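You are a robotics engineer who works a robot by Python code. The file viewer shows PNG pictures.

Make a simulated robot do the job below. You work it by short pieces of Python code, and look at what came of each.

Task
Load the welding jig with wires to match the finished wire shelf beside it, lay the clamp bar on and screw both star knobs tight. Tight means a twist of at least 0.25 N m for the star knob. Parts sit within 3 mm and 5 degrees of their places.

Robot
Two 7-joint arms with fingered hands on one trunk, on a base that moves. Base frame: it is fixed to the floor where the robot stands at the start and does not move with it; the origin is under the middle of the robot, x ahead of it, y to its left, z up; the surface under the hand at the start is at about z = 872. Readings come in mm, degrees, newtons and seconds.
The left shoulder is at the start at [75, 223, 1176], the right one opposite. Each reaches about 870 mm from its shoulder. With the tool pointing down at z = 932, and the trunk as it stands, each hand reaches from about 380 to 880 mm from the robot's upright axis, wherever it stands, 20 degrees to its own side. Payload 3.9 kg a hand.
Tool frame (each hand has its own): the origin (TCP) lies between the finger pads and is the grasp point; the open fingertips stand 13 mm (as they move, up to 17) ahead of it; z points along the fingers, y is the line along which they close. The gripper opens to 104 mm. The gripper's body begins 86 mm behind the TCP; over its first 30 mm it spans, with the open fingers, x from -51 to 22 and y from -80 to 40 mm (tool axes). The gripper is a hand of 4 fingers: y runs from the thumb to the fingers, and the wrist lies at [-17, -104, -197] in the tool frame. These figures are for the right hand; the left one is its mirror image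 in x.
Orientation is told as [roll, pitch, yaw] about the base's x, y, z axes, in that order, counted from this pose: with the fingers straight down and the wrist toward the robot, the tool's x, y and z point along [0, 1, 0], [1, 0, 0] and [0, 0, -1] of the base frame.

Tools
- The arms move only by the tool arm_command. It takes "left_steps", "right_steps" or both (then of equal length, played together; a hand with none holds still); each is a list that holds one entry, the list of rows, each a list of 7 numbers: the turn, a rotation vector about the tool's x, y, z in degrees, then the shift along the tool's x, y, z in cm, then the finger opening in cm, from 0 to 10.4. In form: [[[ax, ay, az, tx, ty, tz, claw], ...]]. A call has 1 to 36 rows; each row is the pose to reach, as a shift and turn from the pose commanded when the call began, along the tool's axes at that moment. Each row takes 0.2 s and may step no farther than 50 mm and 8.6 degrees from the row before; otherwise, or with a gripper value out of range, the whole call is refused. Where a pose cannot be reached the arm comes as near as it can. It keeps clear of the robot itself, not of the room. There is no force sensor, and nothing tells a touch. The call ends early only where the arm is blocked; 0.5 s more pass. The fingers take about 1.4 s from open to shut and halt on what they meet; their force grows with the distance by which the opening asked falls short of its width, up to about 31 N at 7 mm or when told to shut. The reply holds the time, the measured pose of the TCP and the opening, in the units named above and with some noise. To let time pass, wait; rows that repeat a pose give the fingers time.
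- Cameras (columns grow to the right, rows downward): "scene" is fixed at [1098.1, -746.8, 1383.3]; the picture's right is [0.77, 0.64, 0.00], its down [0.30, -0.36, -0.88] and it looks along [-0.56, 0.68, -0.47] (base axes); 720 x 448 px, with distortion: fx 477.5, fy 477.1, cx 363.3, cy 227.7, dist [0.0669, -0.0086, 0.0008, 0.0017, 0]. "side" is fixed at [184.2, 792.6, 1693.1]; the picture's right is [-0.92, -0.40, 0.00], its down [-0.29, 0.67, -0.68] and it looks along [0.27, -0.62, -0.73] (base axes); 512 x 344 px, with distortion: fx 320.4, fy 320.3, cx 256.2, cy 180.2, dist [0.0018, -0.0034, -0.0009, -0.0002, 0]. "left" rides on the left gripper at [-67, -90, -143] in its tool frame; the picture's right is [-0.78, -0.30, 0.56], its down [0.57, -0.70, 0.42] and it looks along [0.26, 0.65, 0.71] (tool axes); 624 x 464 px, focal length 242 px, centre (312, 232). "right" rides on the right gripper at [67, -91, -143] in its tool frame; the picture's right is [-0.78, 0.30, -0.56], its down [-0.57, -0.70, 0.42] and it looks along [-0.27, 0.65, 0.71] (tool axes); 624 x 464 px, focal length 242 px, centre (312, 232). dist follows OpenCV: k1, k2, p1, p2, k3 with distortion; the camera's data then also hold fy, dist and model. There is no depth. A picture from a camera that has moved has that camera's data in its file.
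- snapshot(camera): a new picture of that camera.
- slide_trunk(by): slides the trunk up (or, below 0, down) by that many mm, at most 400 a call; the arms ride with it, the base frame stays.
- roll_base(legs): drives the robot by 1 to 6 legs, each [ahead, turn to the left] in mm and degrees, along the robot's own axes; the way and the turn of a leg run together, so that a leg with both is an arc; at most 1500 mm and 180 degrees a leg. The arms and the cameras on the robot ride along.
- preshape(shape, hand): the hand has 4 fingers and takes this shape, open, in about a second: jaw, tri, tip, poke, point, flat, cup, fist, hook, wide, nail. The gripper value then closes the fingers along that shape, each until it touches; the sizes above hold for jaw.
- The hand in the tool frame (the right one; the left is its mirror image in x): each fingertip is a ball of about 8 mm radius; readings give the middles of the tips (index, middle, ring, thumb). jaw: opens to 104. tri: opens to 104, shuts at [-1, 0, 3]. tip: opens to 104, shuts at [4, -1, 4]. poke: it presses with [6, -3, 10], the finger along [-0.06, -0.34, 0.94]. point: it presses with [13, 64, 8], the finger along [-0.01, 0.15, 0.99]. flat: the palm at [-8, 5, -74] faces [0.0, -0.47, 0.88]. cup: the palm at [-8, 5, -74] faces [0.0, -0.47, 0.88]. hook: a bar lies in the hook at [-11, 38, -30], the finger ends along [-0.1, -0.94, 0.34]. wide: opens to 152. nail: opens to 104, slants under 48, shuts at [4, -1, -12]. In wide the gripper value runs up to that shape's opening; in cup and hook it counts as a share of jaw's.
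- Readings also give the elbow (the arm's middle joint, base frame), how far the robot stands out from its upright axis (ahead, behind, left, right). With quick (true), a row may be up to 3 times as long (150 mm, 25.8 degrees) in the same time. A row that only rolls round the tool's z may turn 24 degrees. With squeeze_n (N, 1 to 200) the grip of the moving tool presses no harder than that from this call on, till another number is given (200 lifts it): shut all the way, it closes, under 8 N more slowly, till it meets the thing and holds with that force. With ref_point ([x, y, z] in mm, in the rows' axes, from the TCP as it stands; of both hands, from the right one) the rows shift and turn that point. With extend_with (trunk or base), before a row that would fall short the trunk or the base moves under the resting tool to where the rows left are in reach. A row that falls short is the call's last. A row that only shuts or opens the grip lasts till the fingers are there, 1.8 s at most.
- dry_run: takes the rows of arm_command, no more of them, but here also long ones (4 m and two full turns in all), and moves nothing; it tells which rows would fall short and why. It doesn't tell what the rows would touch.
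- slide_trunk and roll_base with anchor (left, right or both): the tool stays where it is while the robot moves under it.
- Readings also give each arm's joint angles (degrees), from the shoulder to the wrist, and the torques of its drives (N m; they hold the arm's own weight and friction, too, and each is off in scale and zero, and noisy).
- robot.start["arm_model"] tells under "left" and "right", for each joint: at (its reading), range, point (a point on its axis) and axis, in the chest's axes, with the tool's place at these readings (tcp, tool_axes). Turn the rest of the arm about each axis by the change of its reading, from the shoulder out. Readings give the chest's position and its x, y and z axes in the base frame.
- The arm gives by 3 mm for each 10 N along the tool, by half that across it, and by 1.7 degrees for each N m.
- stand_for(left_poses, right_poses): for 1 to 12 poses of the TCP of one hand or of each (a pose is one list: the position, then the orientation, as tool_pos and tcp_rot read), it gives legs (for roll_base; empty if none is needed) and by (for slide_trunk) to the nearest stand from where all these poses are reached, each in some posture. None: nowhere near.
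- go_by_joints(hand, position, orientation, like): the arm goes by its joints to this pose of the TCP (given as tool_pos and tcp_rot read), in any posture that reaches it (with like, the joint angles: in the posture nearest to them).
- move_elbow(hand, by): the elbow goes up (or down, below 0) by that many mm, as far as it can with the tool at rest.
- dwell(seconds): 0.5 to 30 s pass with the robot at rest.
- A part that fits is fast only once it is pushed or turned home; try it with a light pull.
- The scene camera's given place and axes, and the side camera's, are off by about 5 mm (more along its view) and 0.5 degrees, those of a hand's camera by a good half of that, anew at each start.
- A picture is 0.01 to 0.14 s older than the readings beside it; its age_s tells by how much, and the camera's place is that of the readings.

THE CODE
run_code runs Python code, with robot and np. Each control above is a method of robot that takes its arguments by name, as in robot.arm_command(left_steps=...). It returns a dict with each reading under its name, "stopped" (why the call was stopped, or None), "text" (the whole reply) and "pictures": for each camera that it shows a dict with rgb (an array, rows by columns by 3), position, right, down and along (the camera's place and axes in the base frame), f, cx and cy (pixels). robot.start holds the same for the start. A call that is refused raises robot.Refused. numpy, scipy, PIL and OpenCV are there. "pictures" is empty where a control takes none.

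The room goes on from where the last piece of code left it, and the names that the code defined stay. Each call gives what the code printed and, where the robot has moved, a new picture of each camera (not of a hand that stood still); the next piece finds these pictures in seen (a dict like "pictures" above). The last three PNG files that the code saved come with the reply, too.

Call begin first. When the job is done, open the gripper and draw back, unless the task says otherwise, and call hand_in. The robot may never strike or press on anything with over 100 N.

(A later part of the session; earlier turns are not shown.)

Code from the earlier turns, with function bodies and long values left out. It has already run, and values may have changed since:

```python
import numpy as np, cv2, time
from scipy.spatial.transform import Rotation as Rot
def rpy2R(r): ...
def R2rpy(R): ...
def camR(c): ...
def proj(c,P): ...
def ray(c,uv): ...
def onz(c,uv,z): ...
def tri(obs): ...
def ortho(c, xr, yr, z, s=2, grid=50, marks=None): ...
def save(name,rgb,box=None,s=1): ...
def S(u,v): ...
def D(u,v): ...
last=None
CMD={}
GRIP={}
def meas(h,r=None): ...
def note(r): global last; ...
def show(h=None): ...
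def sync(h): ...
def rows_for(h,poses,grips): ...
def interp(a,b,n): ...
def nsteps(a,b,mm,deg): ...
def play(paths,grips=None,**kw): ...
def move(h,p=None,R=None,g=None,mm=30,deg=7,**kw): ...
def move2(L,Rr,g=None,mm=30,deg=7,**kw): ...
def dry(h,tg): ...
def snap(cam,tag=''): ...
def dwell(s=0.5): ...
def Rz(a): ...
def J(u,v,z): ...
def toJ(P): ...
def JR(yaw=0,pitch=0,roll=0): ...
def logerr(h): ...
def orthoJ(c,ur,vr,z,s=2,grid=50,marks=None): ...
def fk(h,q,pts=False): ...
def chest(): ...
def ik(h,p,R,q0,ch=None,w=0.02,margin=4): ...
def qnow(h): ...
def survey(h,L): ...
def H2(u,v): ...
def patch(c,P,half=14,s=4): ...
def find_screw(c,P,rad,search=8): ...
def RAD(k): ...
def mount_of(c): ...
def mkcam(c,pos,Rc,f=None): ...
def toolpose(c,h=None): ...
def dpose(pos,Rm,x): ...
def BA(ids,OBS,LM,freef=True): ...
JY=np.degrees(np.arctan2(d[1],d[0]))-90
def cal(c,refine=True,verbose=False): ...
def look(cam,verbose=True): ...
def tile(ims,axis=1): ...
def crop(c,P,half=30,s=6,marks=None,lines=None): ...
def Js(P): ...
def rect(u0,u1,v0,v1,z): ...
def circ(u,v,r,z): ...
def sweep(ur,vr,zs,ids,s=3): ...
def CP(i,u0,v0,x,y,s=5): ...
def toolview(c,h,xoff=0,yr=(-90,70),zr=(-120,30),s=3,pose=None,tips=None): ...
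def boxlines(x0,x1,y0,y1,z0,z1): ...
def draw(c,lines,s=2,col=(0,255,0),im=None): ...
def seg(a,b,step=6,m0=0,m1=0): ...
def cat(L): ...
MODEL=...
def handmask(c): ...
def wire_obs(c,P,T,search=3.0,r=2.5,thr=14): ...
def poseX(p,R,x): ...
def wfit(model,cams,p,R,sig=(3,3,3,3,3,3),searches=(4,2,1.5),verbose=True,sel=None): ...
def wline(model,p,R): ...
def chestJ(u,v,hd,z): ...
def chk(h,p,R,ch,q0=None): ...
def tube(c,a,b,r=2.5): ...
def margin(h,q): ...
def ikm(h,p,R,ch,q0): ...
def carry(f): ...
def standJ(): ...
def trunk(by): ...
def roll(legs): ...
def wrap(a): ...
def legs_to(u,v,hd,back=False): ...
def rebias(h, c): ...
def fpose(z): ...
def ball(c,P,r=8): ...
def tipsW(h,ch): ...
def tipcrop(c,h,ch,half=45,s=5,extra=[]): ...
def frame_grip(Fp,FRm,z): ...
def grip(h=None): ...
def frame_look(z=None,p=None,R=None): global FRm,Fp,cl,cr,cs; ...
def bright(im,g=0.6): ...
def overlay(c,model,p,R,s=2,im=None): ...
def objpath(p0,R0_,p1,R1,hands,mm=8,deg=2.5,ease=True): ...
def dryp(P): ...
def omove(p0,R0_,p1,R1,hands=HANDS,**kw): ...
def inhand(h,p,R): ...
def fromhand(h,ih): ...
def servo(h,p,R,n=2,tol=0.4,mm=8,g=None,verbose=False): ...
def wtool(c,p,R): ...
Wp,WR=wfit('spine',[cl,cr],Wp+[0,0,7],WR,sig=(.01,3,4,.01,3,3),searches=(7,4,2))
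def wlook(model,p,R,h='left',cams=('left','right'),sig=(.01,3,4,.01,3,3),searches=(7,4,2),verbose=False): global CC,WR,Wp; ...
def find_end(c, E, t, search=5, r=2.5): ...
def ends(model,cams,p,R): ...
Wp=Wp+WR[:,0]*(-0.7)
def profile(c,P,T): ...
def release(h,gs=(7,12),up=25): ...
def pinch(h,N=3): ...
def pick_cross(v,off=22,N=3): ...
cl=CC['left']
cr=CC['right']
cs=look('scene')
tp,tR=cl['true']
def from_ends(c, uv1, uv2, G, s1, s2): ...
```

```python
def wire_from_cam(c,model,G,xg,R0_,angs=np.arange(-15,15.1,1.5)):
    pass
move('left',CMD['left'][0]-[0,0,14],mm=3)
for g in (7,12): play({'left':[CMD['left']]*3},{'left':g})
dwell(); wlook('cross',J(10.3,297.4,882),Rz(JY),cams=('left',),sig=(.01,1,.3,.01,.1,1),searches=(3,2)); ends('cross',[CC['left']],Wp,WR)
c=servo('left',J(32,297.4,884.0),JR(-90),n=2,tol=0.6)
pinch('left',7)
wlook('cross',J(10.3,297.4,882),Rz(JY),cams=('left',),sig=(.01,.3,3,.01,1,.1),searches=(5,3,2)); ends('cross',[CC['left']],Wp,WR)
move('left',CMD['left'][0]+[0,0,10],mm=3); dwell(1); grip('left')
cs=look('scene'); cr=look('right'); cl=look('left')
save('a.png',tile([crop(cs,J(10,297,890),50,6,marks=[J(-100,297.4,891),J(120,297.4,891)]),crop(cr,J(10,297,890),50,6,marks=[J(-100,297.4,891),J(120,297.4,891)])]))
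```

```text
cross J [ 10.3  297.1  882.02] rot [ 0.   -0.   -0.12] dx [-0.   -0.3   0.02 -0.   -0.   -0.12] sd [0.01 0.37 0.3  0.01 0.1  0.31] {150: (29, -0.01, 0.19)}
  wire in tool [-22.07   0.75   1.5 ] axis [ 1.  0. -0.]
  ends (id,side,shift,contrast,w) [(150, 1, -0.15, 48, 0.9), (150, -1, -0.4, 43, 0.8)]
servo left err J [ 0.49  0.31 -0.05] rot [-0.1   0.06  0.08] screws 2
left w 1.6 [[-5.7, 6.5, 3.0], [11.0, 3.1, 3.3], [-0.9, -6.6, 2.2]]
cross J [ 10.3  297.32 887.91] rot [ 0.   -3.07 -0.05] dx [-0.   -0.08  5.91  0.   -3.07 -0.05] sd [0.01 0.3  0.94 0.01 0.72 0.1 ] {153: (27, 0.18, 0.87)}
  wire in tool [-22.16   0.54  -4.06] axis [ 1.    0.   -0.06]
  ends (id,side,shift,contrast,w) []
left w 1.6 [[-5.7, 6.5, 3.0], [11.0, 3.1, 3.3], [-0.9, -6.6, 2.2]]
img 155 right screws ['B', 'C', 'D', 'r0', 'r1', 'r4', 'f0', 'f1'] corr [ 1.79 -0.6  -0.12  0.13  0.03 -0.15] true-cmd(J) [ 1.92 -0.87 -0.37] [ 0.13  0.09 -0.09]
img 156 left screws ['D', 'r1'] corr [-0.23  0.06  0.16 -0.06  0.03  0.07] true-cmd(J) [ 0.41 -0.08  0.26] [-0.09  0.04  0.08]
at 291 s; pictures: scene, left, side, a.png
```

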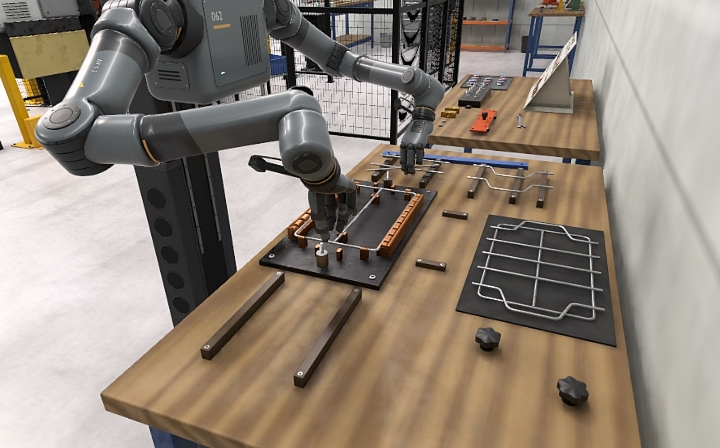

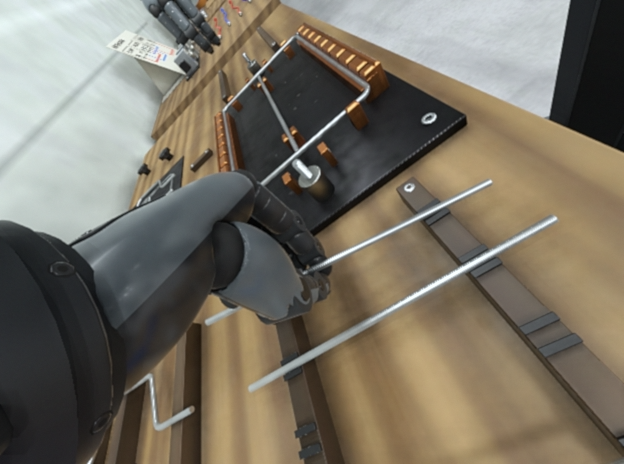

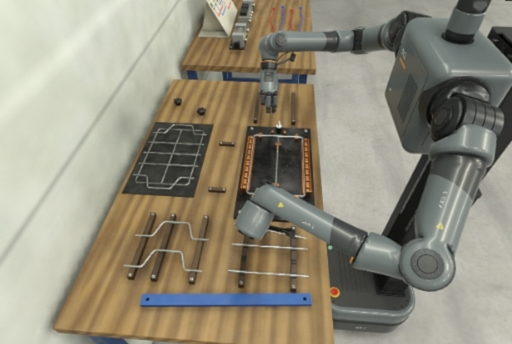

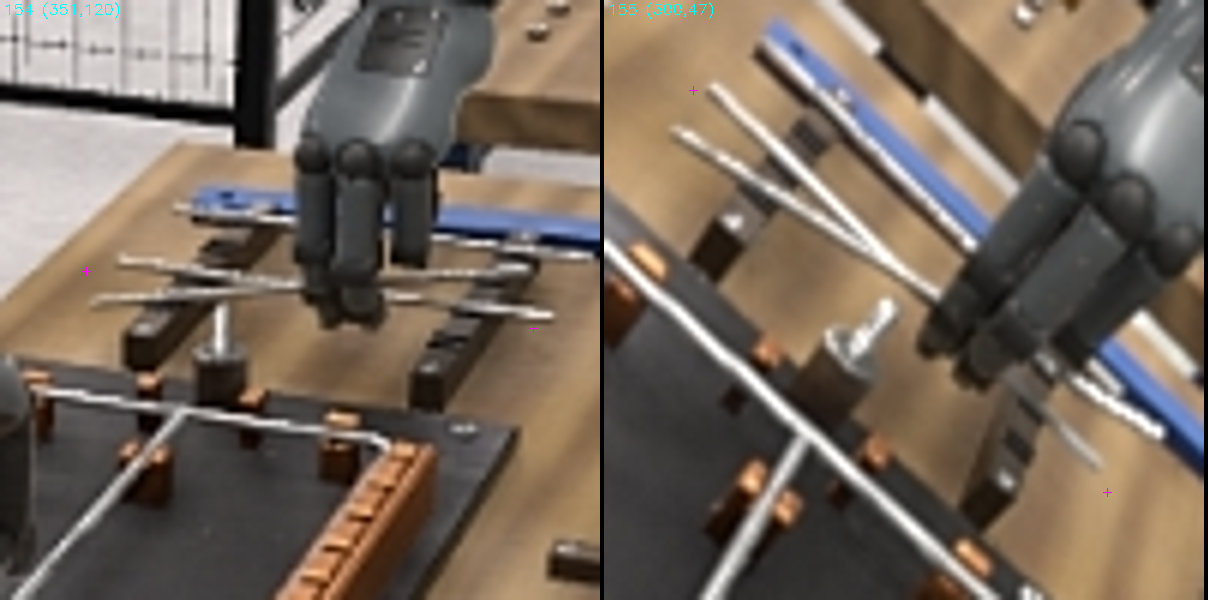

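```python
move('left',J(32,297.4,877),mm=3)
for g in (4,8,13): play({'left':[CMD['left']]*3},{'left':g})
move('left',J(32,297.4,905),mm=8)
dwell(); wlook('cross',J(10.3,297.4,882),Rz(JY),cams=('left',),sig=(.01,1,.3,.01,.1,1),searches=(3,2)); ends('cross',[CC['left']],Wp,WR)
move('left',J(20,150,1010),JR(-90))
note(robot.preshape(shape='nail',hand='left')); GRIP['left']=104
move('left',J(-20,-40,1030),JR(-45),g=14)
move('right',J(30,-200,960),JR(90,-15))
ims=[]
for g in (14,0):
    play({'left':[CMD['left']]*5},{'left':g},squeeze_n=5); print(last['left_gripper_width'],last['left_fingertips'])
    cl=look('left',False); cr=look('right',False); cs=look('scene')
    T=tipsW('left',cl); tp,tR=cl['true']
    ims.append(bright(tile([crop(c,tp+tR@[-4,0,-8],hf,s,lines=[ball(c,T[i]) for i in (0,3)],marks=[tp+tR@[-4,0,0]]) for c,hf,s in ((cl,45,5),(cr,45,5),(cs,25,9))])))
save('a.png',tile(ims,0))
```

```text
cross J [ 10.3  296.07 882.07] rot [ 0.   -0.   -0.88] dx [-0.   -1.33  0.07 -0.   -0.   -0.88] sd [0.01 0.4  0.3  0.01 0.1  0.37] {157: (30, 0.03, 0.19)}
  wire in tool [-21.56   0.86  23.74] axis [ 1.    0.02 -0.  ]
  ends (id,side,shift,contrast,w) [(157, -1, -1.35, 41, 0.8)]
14.1 [[-8.0, 14.4, -12.4], [11.5, -3.3, -45.6], [30.2, -6.8, -54.0], [-0.5, -15.1, -12.9]]
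0.2 [[-6.9, 2.1, -12.1], [11.3, -2.9, -54.6], [29.9, -6.3, -62.1], [-0.1, -7.9, -12.7]]
at 306 s; pictures: scene, right, left, side, a.png
```

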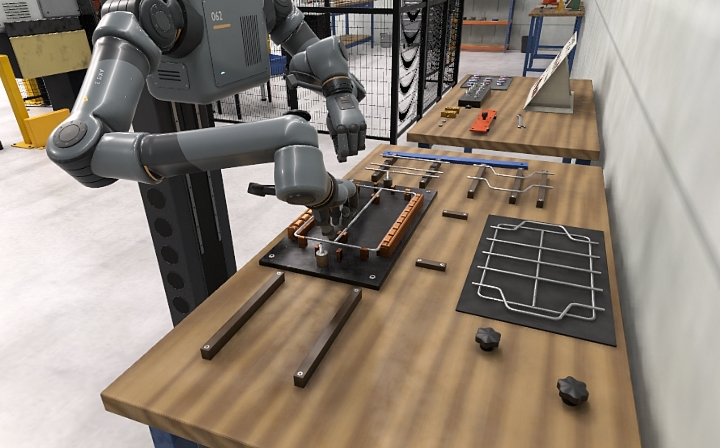

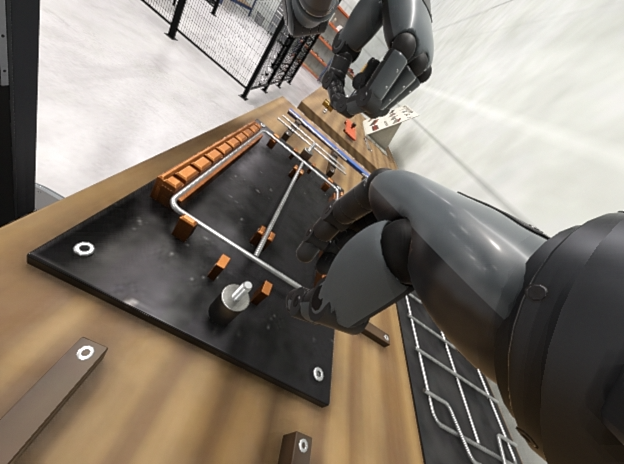

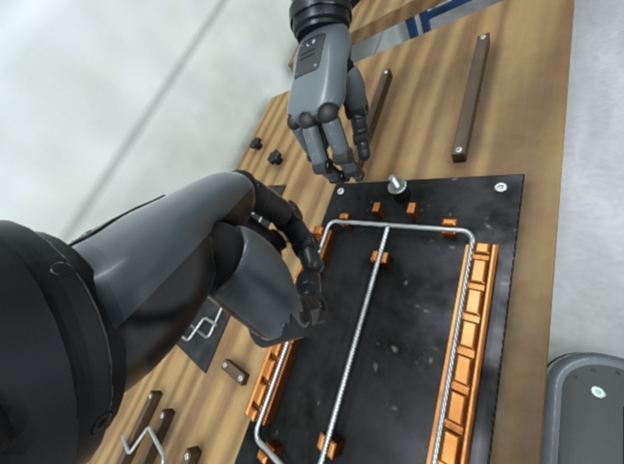

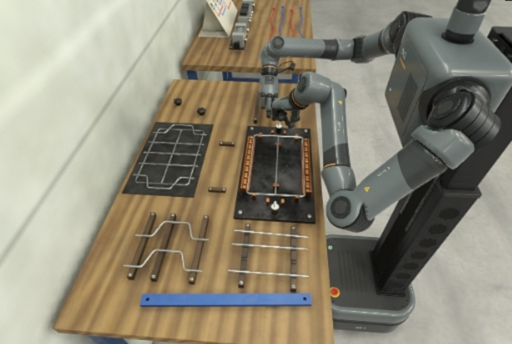

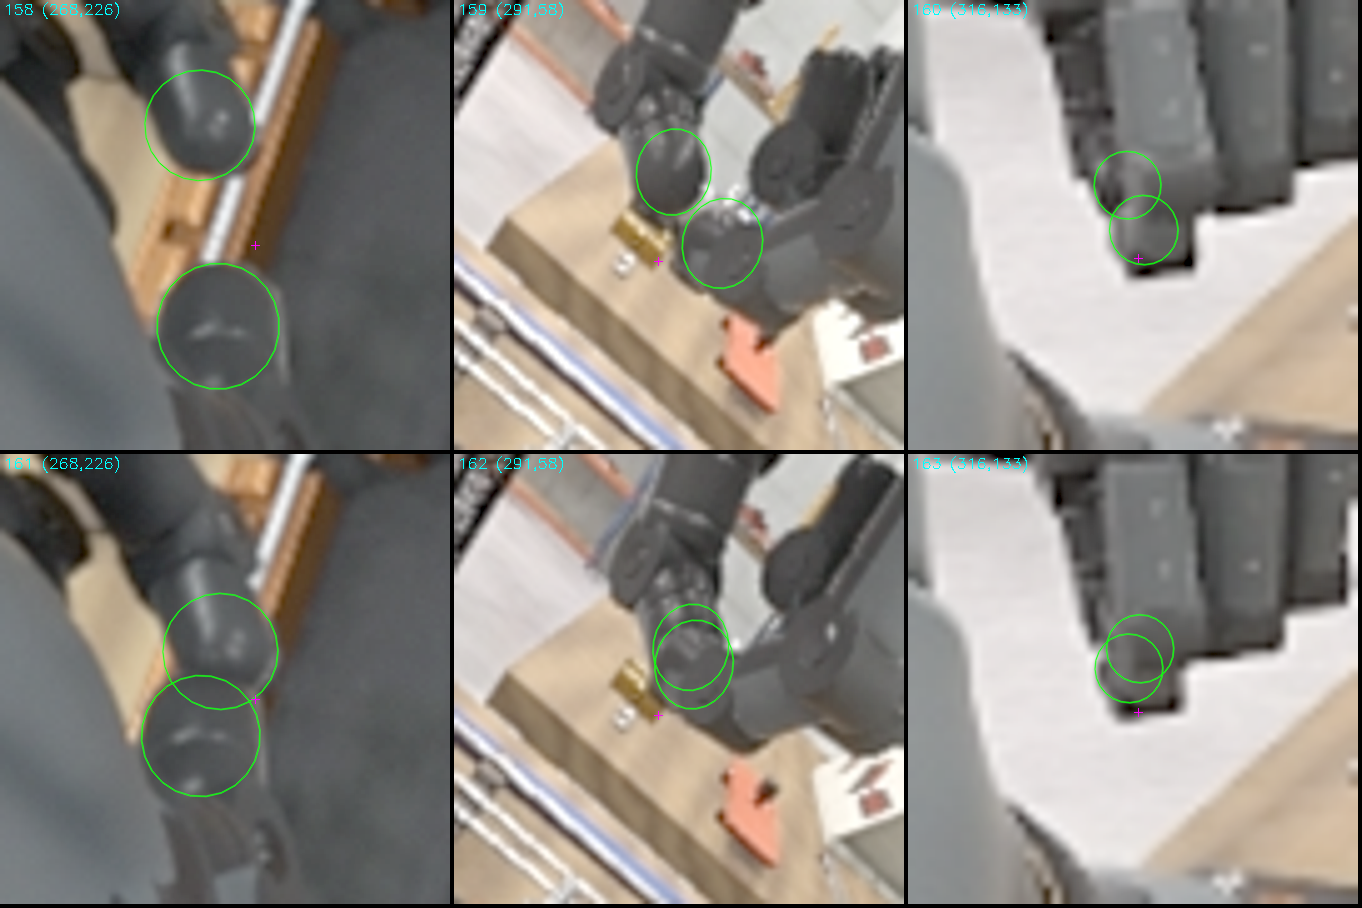

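```python
move('left',J(14,200,960),JR(-90,6),g=15); move('left',J(14,297,940),JR(-90,6)); move('left',J(14,297,900),mm=12)
move('right',J(60,120,960),JR(90,-10)); dwell()
wlook('cross',J(9.3,296.5,882),Rz(JY),cams=('left','right'),sig=(.01,1,1,.01,1,1),searches=(3,2)); ends('cross',[CC['left']],Wp,WR)
def at(h,p,R,off): return p-R@np.array(off,float)
Rg=JR(-90+Rot.from_matrix(Rz(-JY)@WR).as_euler('xyz',degrees=True)[2],6); pw=Wp.copy(); pw[2]=881
c=servo('left',at('left',pw,Rg,[-4,-1,-4]),Rg,n=3,tol=0.6,mm=5)
play({'left':[CMD['left']]*6},{'left':0},squeeze_n=5); print(last['left_gripper_width'],last['left_fingertips'])
wlook('cross',Wp,WR,cams=('left','right'),sig=(.01,2,3,.01,3,3),searches=(5,3,2)); ends('cross',[CC['left']],Wp,WR)
save('a.png',tile([crop(CC['right'],J(10,297,885),75,5,marks=wline('cross',Wp,WR)),crop(CC['left'],J(10,297,885),75,5)]))
```

```text
cross J [  9.3  297.15 883.32] rot [ 0.   -0.48 -0.42] dx [-0.    0.65  1.32  0.   -0.48 -0.42] sd [0.01 0.38 0.37 0.01 0.35 0.35] {164: (25, -0.0, 0.09), 165: (38, -0.01, 0.15)}
  wire in tool [-4.47  1.86 16.36] axis [ 1.    0.01 -0.01]
  ends (id,side,shift,contrast,w) [(164, -1, -0.25, 46, 0.8)]
servo left err J [ 0.47  0.   -0.42] rot [0.06 0.03 0.03] screws 2
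0.8 [[-8.0, 7.1, -11.0], [11.0, -3.1, -54.9], [30.4, -6.1, -61.8], [-0.1, -10.4, -13.1]]
cross J [  9.3  296.99 883.43] rot [ 0.   -0.66 -0.64] dx [-0.   -0.16  0.11  0.   -0.17 -0.22] sd [0.01 0.26 0.37 0.01 0.33 0.22] {169: (30, 0.0, 0.2), 170: (30, 0.0, 0.1)}
  wire in tool [-4.53 -1.34 -6.87] axis [ 1.    0.   -0.01]
  ends (id,side,shift,contrast,w) [(169, 1, -1.1, 59, 1.0), (169, -1, -0.15, 57, 0.8)]
at 321 s; pictures: scene, right, left, side, a.png
```

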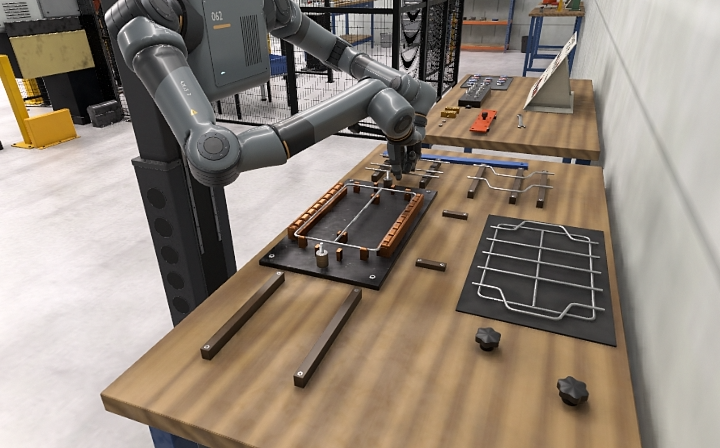

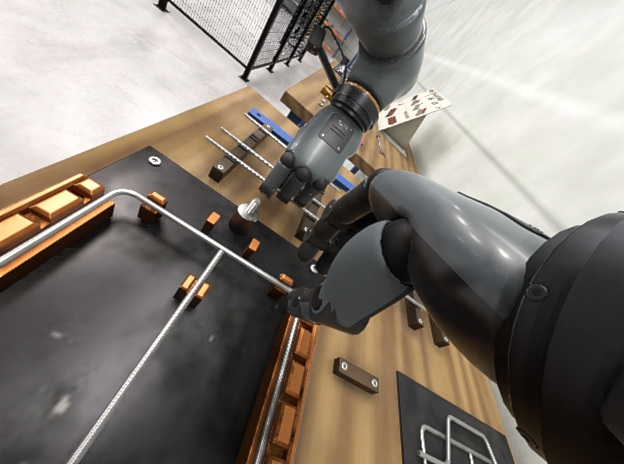

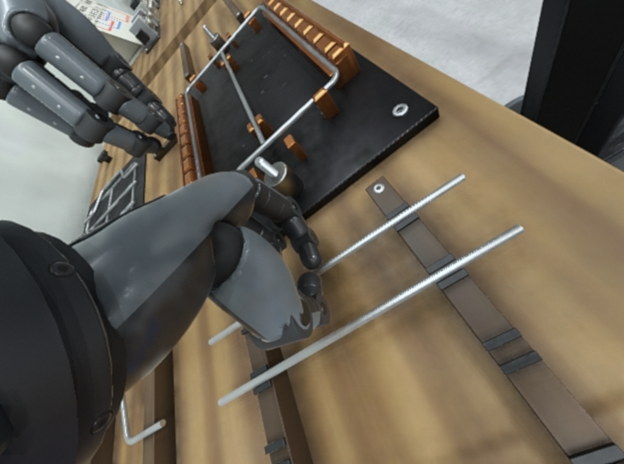

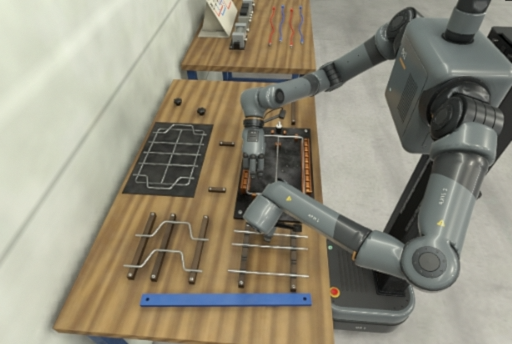

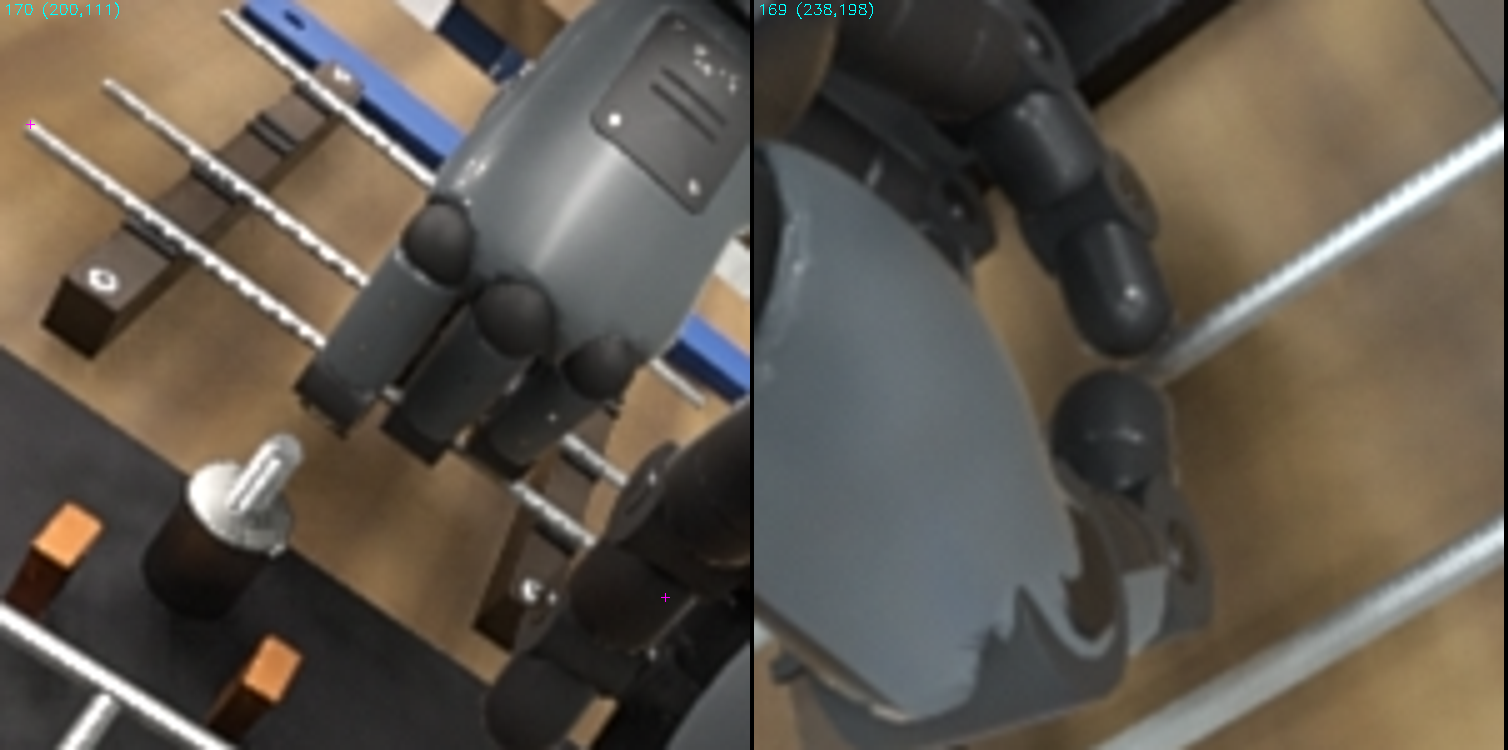

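```python
move('left',CMD['left'][0]+[0,0,8],mm=3); dwell(1); print(last['left_gripper_width'],last['left_fingertips'])
wlook('cross',Wp+[0,0,8],WR,cams=('left','right'),sig=(.01,2,3,.01,4,4),searches=(8,5,3,2)); ends('cross',[CC['left']],Wp,WR)
save('a.png',tile([overlay(CC['right'],'cross',Wp,WR,3)[200:800,500:1150],overlay(CC['left'],'cross',Wp,WR,3)[450:1150,550:1500]]))
```

```text
0.4 [[-8.5, 5.9, -11.7], [11.4, -2.4, -54.6], [30.2, -5.1, -63.3], [-1.0, -9.2, -14.2]]
cross J [  9.3  301.04 889.15] rot [-0.41  6.25 -6.14] dx [ 0.    4.06 -2.28  0.    6.92 -5.48] sd [0.01 0.84 0.64 0.01 0.66 0.89] {171: (7, 0.03, 0.45), 172: (32, 0.16, 0.46)}
  wire in tool [-4.05 -5.11 -4.05] axis [0.99 0.11 0.1 ]
  ends (id,side,shift,contrast,w) []
at 323 s; pictures: scene, left, side, a.png
```

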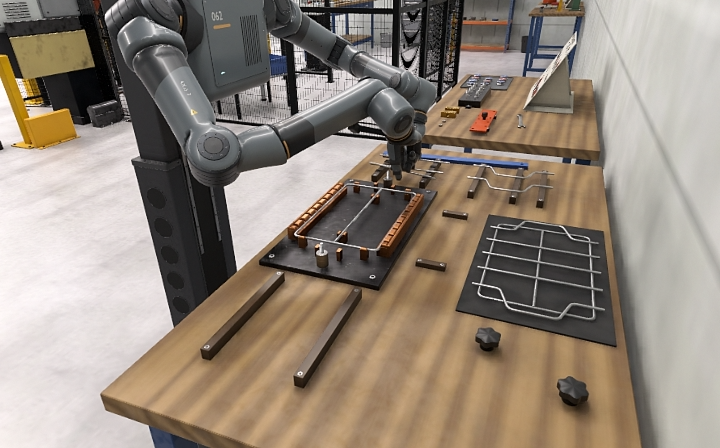

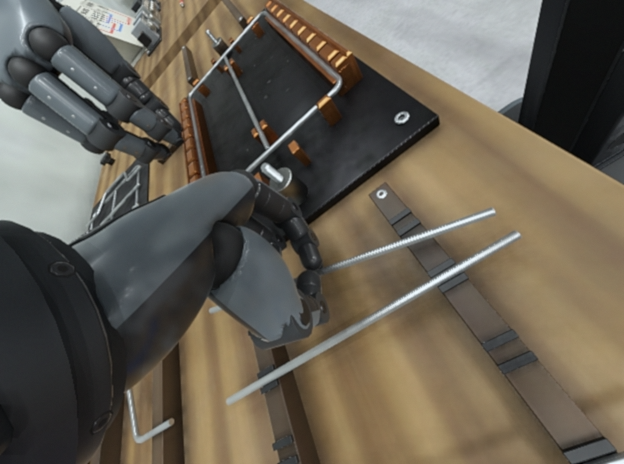

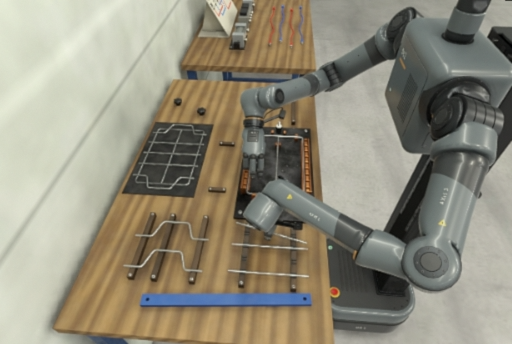

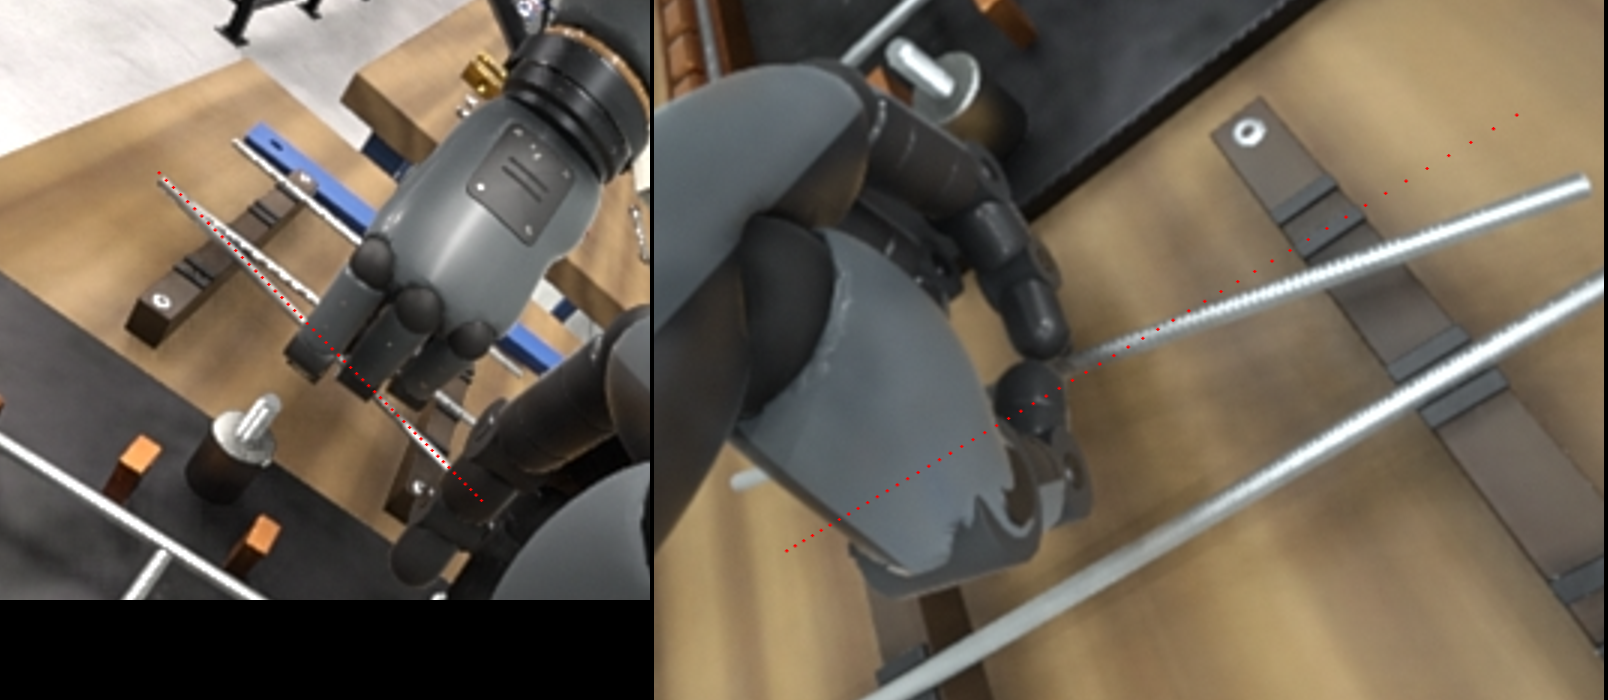

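```python
Wp,WR=wfit('cross',[CC['left'],CC['right']],J(9,297,891),Rz(JY-15),sig=(.01,2,3,.01,4,4),searches=(8,5,3,2)); wtool(CC['left'],Wp,WR); ends('cross',[CC['left']],Wp,WR)
move('left',CMD['left'][0]+[0,0,8],mm=3); dwell(2); print(last['left_gripper_width'],last['left_fingertips'])
wlook('cross',Wp+[0,0,8],WR,cams=('left','right'),sig=(.01,2,3,.01,4,4),searches=(6,4,3,2)); ends('cross',[CC['left']],Wp,WR)
dwell(5); wlook('cross',Wp,WR,cams=('left','right'),sig=(.01,2,3,.01,4,4),searches=(4,3,2)); ends('cross',[CC['left']],Wp,WR)
save('a.png',tile([overlay(CC['right'],'cross',Wp,WR,3)[200:800,500:1150],overlay(CC['left'],'cross',Wp,WR,3)[450:1150,550:1500]]))
```

```text
cross J [  9.   297.57 891.43] rot [ -0.06   0.22 -15.25] dx [ 0.    0.57  0.43  0.    0.23 -0.25] sd [0.01 0.33 0.41 0.01 0.39 0.27] {171: (24, 0.01, 0.18), 172: (32, 0.2, 0.4)}
  wire in tool [-4.33 -1.89 -6.69] axis [ 0.97  0.26 -0.02]
  ends (id,side,shift,contrast,w) [(171, 1, -0.45, 57, 1.1), (171, -1, -0.3, 57, 0.8)]
0.0 [[-8.5, 5.9, -11.7], [11.4, -2.4, -54.6], [30.2, -5.1, -63.3], [0.2, -8.4, -12.8]]
cross J [  9.   298.33 898.85] rot [ -0.21   0.73 -17.76] dx [ 0.    0.76 -0.58  0.    0.53 -2.51] sd [0.01 0.53 0.48 0.01 0.44 0.43] {173: (22, -0.0, 0.19), 174: (31, 0.1, 0.26)}
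  wire in tool [-4.68 -2.03 -6.27] axis [ 0.95  0.3  -0.02]
  ends (id,side,shift,contrast,w) [(173, 1, -0.7, 51, 1.1), (173, -1, 0.35, 58, 0.8)]
cross J [  9.  298.7 898.8] rot [ -0.67   2.11 -19.19] dx [ 0.    0.37 -0.05  0.    1.46 -1.41] sd [0.01 0.54 0.5  0.01 0.45 0.43] {175: (22, 0.0, 0.19), 176: (29, 0.01, 0.3)}
  wire in tool [-4.7  -2.39 -6.2 ] axis [0.95 0.32 0.  ]
  ends (id,side,shift,contrast,w) [(175, -1, 0.5, 62, 0.8)]
at 330 s; pictures: scene, left, side, a.png
```

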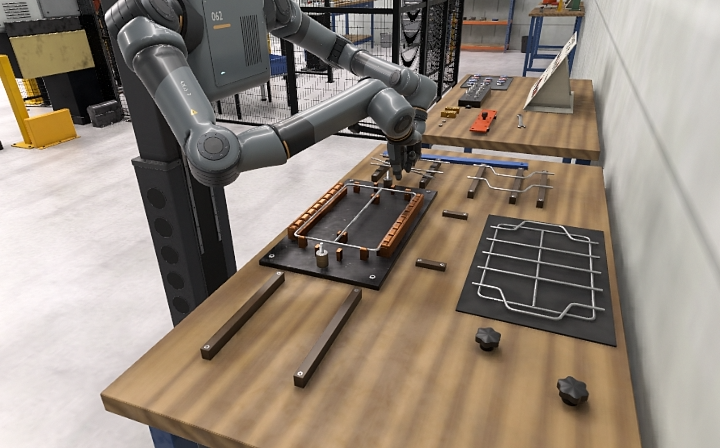

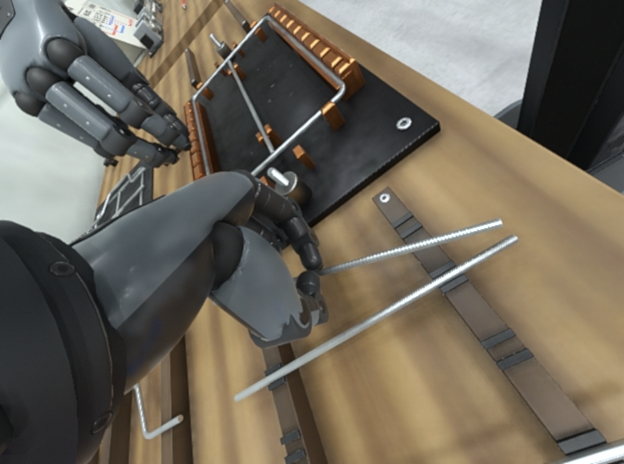

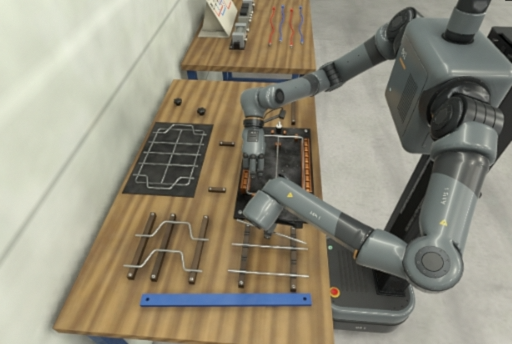

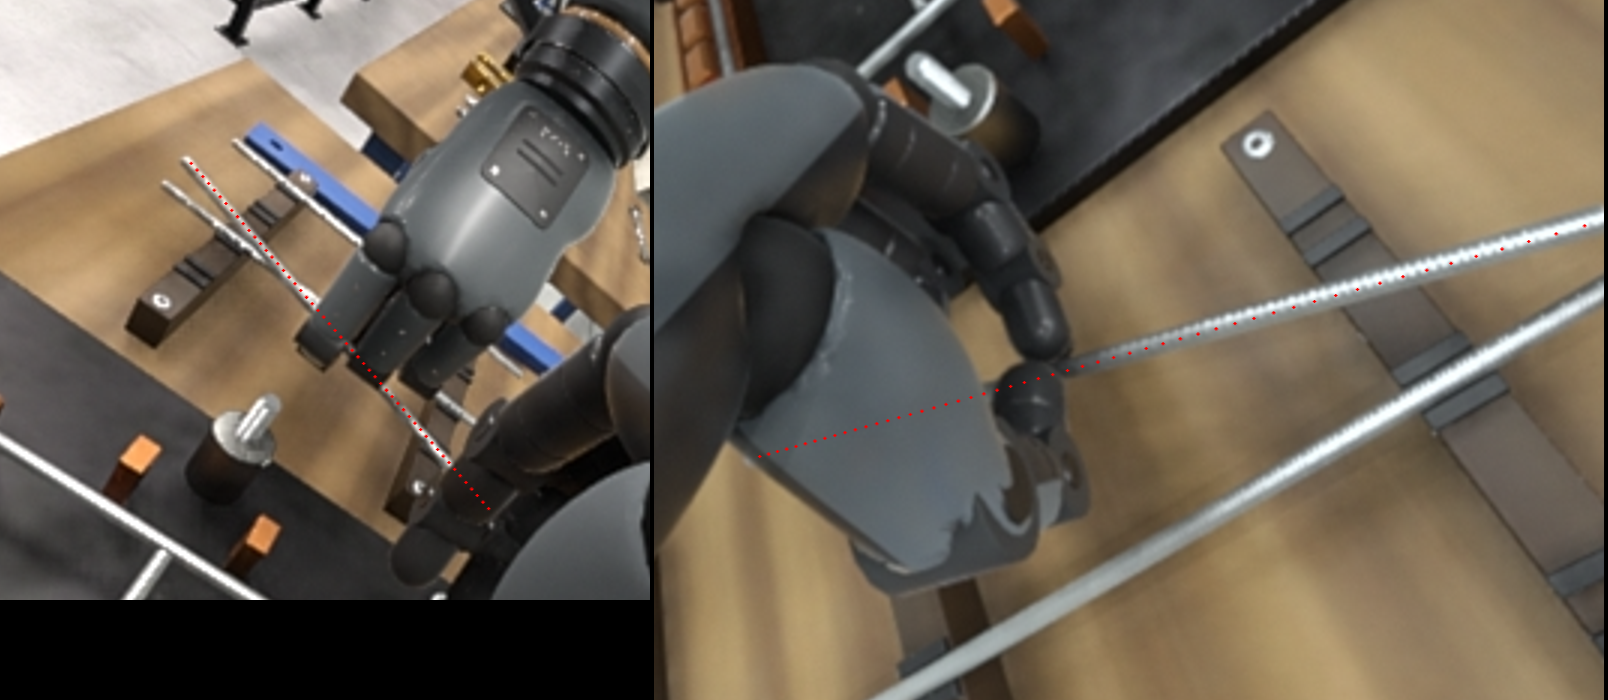

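```python
for i in range(3):
    dwell(6); wlook('cross',Wp,WR,cams=('left','right'),sig=(.01,2,3,.01,4,4),searches=(5,3,2)); print(last['left_gripper_width'],last['left_fingertips'][0],last['left_fingertips'][3])
```

```text
cross J [  9.   298.78 898.93] rot [ -0.7    2.18 -19.12] dx [0.   0.08 0.14 0.   0.07 0.07] sd [0.01 0.54 0.49 0.01 0.45 0.43] {177: (22, 0.01, 0.19), 178: (30, 0.09, 0.29)}
  wire in tool [-4.69 -2.5  -6.32] axis [0.95 0.32 0.  ]
0.0 [-8.5, 5.9, -11.7] [0.2, -8.4, -12.8]
cross J [  9.   298.75 898.94] rot [ -0.68   2.14 -19.19] dx [-0.   -0.03  0.   -0.   -0.04 -0.07] sd [0.01 0.54 0.48 0.01 0.45 0.43] {179: (22, -0.01, 0.18), 180: (31, 0.09, 0.32)}
  wire in tool [-4.69 -2.46 -6.33] axis [0.95 0.32 0.  ]
0.0 [-8.5, 5.9, -11.7] [0.2, -8.4, -12.8]
cross J [  9.   298.75 898.85] rot [ -0.69   2.16 -19.2 ] dx [-0.   -0.   -0.09  0.    0.02 -0.02] sd [0.01 0.54 0.49 0.01 0.45 0.43] {181: (22, -0.01, 0.19), 182: (30, 0.04, 0.25)}
  wire in tool [-4.69 -2.45 -6.23] axis [0.95 0.33 0.  ]
0.0 [-8.5, 5.9, -11.7] [0.2, -8.4, -12.8]
at 348 s; pictures: scene, side
```

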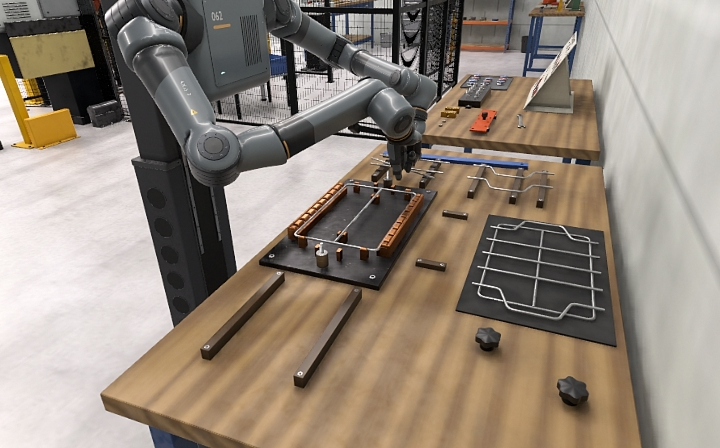

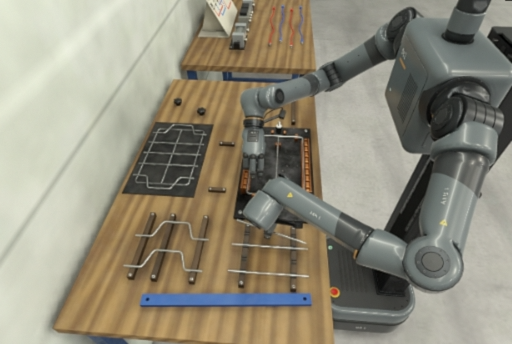

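```python
def wire_target(h,WR,pitch=0):
    # object rotation that puts the wire along +u and the tool's z tilted by pitch about the wire
    z=WR.T@CMD[h][1][:,2]; a=np.degrees(np.arctan2(z[1],-z[2]))   # tool z in wire frame
    return Rz(JY)@Rot.from_euler('x',-a+pitch,degrees=True).as_matrix()
def level(R,R0_):  # keep roll about the wire
    rv=np.cross(R[:,0],R0_[:,0]); return Rot.from_rotvec(rv).as_matrix()@R
def over_slot(v,pitch=0):
    global Wp,WR
    R1=wire_target('left',WR,pitch); p1=Wp.copy(); p1[2]=950
    omove(Wp,WR,p1,R1,hands=['left'],mm=12,deg=4); p2=J(0,v,950); omove(p1,R1,p2,R1,hands=['left'],mm=25)
    p3=J(0,v,912); omove(p2,R1,p3,R1,hands=['left'],mm=10); dwell(1); print('tool rpy J',R2rpy(CMD['left'][1])-[0,0,JY])
    wlook('cross',p3,R1,cams=('left','right','scene'),sig=(.01,2,3,.01,4,4),searches=(6,4,2),verbose=True); return ends('cross',CC.values(),Wp,WR)
move('right',J(40,-230,965),JR(90,0))
e=over_slot(-60,0)
```

```text
left 10 every row is in reach
left 24 every row is in reach
left 7 every row is in reach
tool rpy J [  0.21  -0.07 -71.1 ]
img 183 left screws ['B', 'f0', 'f1'] corr [ 0.19 -0.19 -0.85  0.07 -0.   -0.08] true-cmd(J) [-0.26 -1.02 -0.67] [ 0.09 -0.17 -0.22]
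img 184 right screws ['B', 'D', 'r1', 'f0', 'f1'] corr [ 0.74 -1.39 -0.12  0.17  0.08 -0.11] true-cmd(J) [ 0.44 -1.86 -0.72] [ 0.24  0.22 -0.25]
cross J [  0.   -60.71 911.87] rot [-6.42 -1.25  4.85] dx [ 0.   -0.71 -0.13  0.   -1.25  4.85] sd [0.01 0.38 0.58 0.01 0.65 0.39] {183: (25, -0.04, 0.1), 184: (8, 0.49, 0.88), 185: (5, -1.11, 1.11)}
  wire in tool [-3.96 -2.97 -6.23] axis [ 0.97  0.24 -0.01]
  ends (id,side,shift,contrast,w) [(183, 1, 3.75, 34, 1.1), (183, -1, 0.95, 141, 0.8), (184, -1, 3.9, 62, 1.0)]
at 362 s; pictures: scene, right, left, side
```

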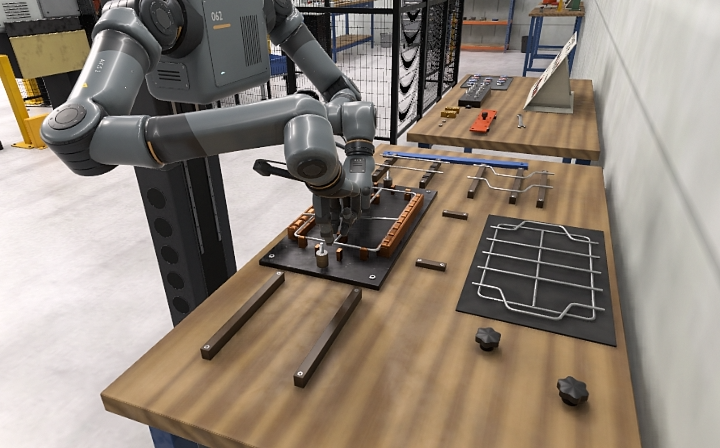

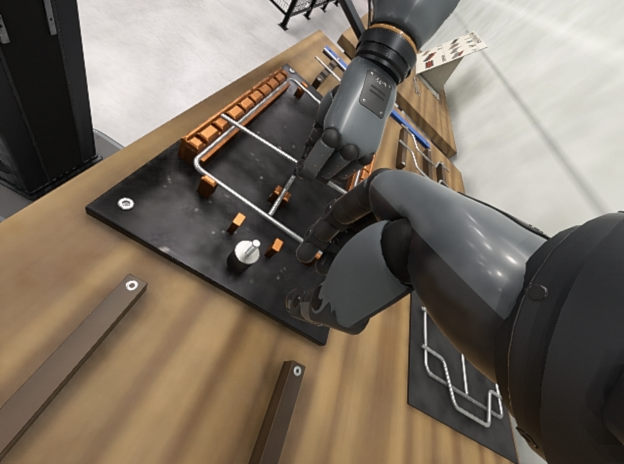

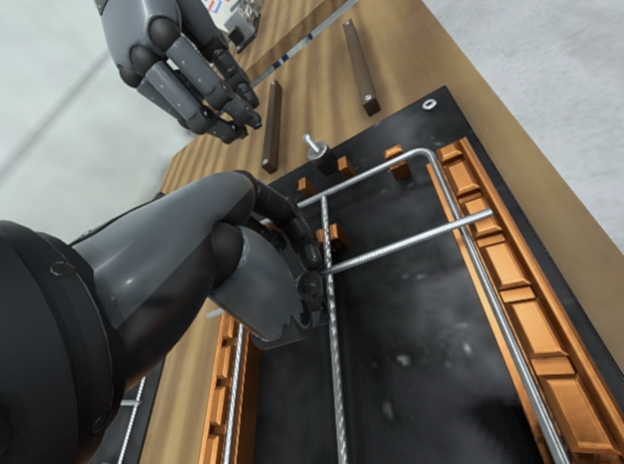

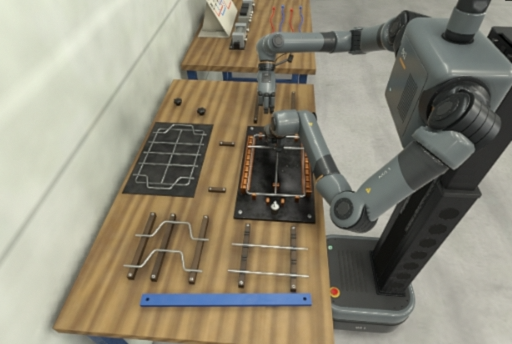

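```python
def wrefit(model,p,R,cams,sig=(.01,3,3,.01,4,4),tries=((0,0),(3,0),(-3,0),(0,3),(0,-3),(3,3),(-3,-3),(3,-3),(-3,3))):
    best=None
    for a,b in tries:
        pp,RR=poseX(p,R,np.array([0,0,0,0,a,b])); pp,RR=wfit(model,cams,pp,RR,sig=sig,searches=(7,5,3,2),verbose=False) 
        (Pm,Tm),_=MODEL[model]; sc_=sum(sum(np.linalg.norm(Q-(pp+Pm[i]@RR.T))<0.8 for i,Q,_ in wire_obs(c,pp+Pm@RR.T,Tm@RR.T,1.5)) for c in cams)
        if best is None or sc_>best[0]: best=(sc_,pp,RR)
    return wfit(model,cams,best[1],best[2],sig=sig,searches=(2,1.5))
Wp,WR=wrefit('cross',Wp,WR,[CC['left'],CC['right']]); wtool(CC['left'],Wp,WR); ends('cross',[CC['left'],CC['right']],Wp,WR)
save('a.png',tile([overlay(CC['right'],'cross',Wp,WR,3)[200:800,500:1150],overlay(CC['left'],'cross',Wp,WR,3)[450:1150,550:1550]]))
```

```text
cross J [  0.   -61.45 910.47] rot [-6.62 -3.36  5.95] dx [ 0.   -0.02 -0.02  0.   -0.02 -0.03] sd [0.01 0.3  0.42 0.01 0.38 0.26] {183: (25, -0.09, 0.1), 184: (29, -0.0, 0.1)}
  wire in tool [-4.2  -2.28 -4.83] axis [ 0.97  0.22 -0.05]
  ends (id,side,shift,contrast,w) [(183, 1, 0.15, 35, 1.1), (183, -1, -0.2, 140, 0.8), (184, -1, 0.0, 85, 1.0)]
at 362 s; pictures: a.png
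```

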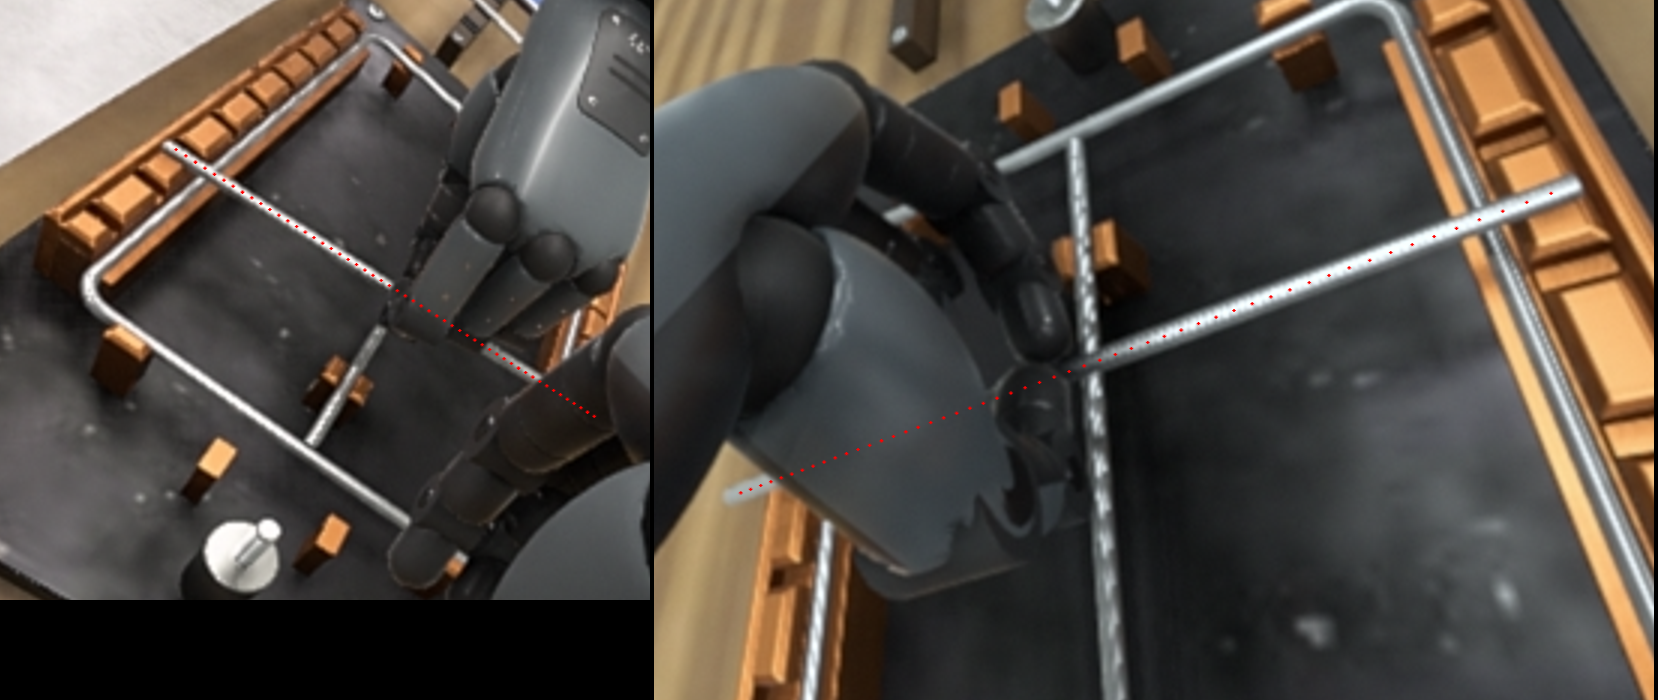

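```python
def wmeasure(model,p,R,h='left',cams=('left','right'),sig=(.01,3,3,.01,4,4),wide=True):
    global Wp,WR,CC
    CC={k:look(k,False) for k in cams}; cs_=list(CC.values())
    Wp,WR=wrefit(model,p,R,cs_,sig,**({} if wide else dict(tries=((0,0),)))); wtool(CC[h],Wp,WR)
    e=ends(model,cs_,Wp,WR); g=[(x[2],x[3]/x[4]**2) for x in e if x[4]<=1.15 and x[3]>30]
    if g:
        s_=np.average([a for a,b in g],weights=[b for a,b in g]); Wp=Wp+s_*WR[:,0]; print('  axial',round(s_,2),'->',toJ(Wp))
def align(v,z,n=3,h='left'):
    for i in range(n):
        R1=level(WR,Rz(JY)); p1=J(0,v,z); omove(Wp,WR,p1,R1,hands=[h],mm=3,deg=1); dwell(1.5); wmeasure('cross',p1,R1,h)
        E=toJ(wline('cross',Wp,WR))-[[-110,v,z],[110,v,z]]; print(' end errors',E.ravel())
        if np.abs(E[:,:2]).max()<1.0 and np.abs(E[:,2]).max()<2: return True
    return False
print(align(-60,908))
```

```text
left 12 every row is in reach
cross J [ -0.   -59.87 907.64] rot [-6.5   3.09 -1.81] dx [-0.   -0.02  0.    0.    0.03 -0.02] sd [0.01 0.33 0.44 0.01 0.4  0.29] {186: (25, -0.11, 0.12), 187: (29, 0.01, 0.19)}
  wire in tool [-5.22 -2.67 -4.65] axis [0.97 0.26 0.  ]
  ends (id,side,shift,contrast,w) [(186, 1, 2.3, 36, 1.1), (186, -1, 1.0, 73, 0.8), (187, -1, 0.9, 74, 1.0)]
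  axial 1.14 -> [  1.14 -59.9  907.57]
 end errors [ 1.36  3.56  5.5   0.93 -3.37 -6.35]
left 7 every row is in reach
cross J [  0.   -60.06 908.13] rot [-6.49 -0.03  1.48] dx [-0.    0.03 -0.    0.   -0.02  0.03] sd [0.01 0.32 0.43 0.01 0.39 0.28] {188: (25, -0.09, 0.11), 189: (29, 0.01, 0.11)}
  wire in tool [-4.31 -2.27 -4.78] axis [ 0.97  0.23 -0.  ]
  ends (id,side,shift,contrast,w) [(188, 1, 0.45, 47, 1.1), (188, -1, 0.4, 110, 0.8), (189, -1, -1.0, 77, 1.0)]
  axial 0.03 -> [  0.03 -60.06 908.13]
 end errors [ 0.07 -2.91  0.07 -0.    2.79  0.2 ]
left 4 every row is in reach
cross J [ -0.   -58.63 907.97] rot [-6.49  0.08  0.11] dx [-0.    0.02  0.01  0.   -0.    0.03] sd [0.01 0.33 0.43 0.01 0.39 0.28] {190: (25, -0.12, 0.13), 191: (29, -0.01, 0.11)}
  wire in tool [-4.43 -2.42 -5.05] axis [ 0.97  0.23 -0.  ]
  ends (id,side,shift,contrast,w) [(190, 1, 0.55, 47, 1.1), (190, -1, 0.65, 108, 0.8), (191, -1, -1.0, 81, 1.0)]
  axial 0.17 -> [  0.17 -58.63 907.97]
 end errors [ 0.17  1.16  0.12  0.17  1.57 -0.18]
False
at 371 s; pictures: scene, left, side
```

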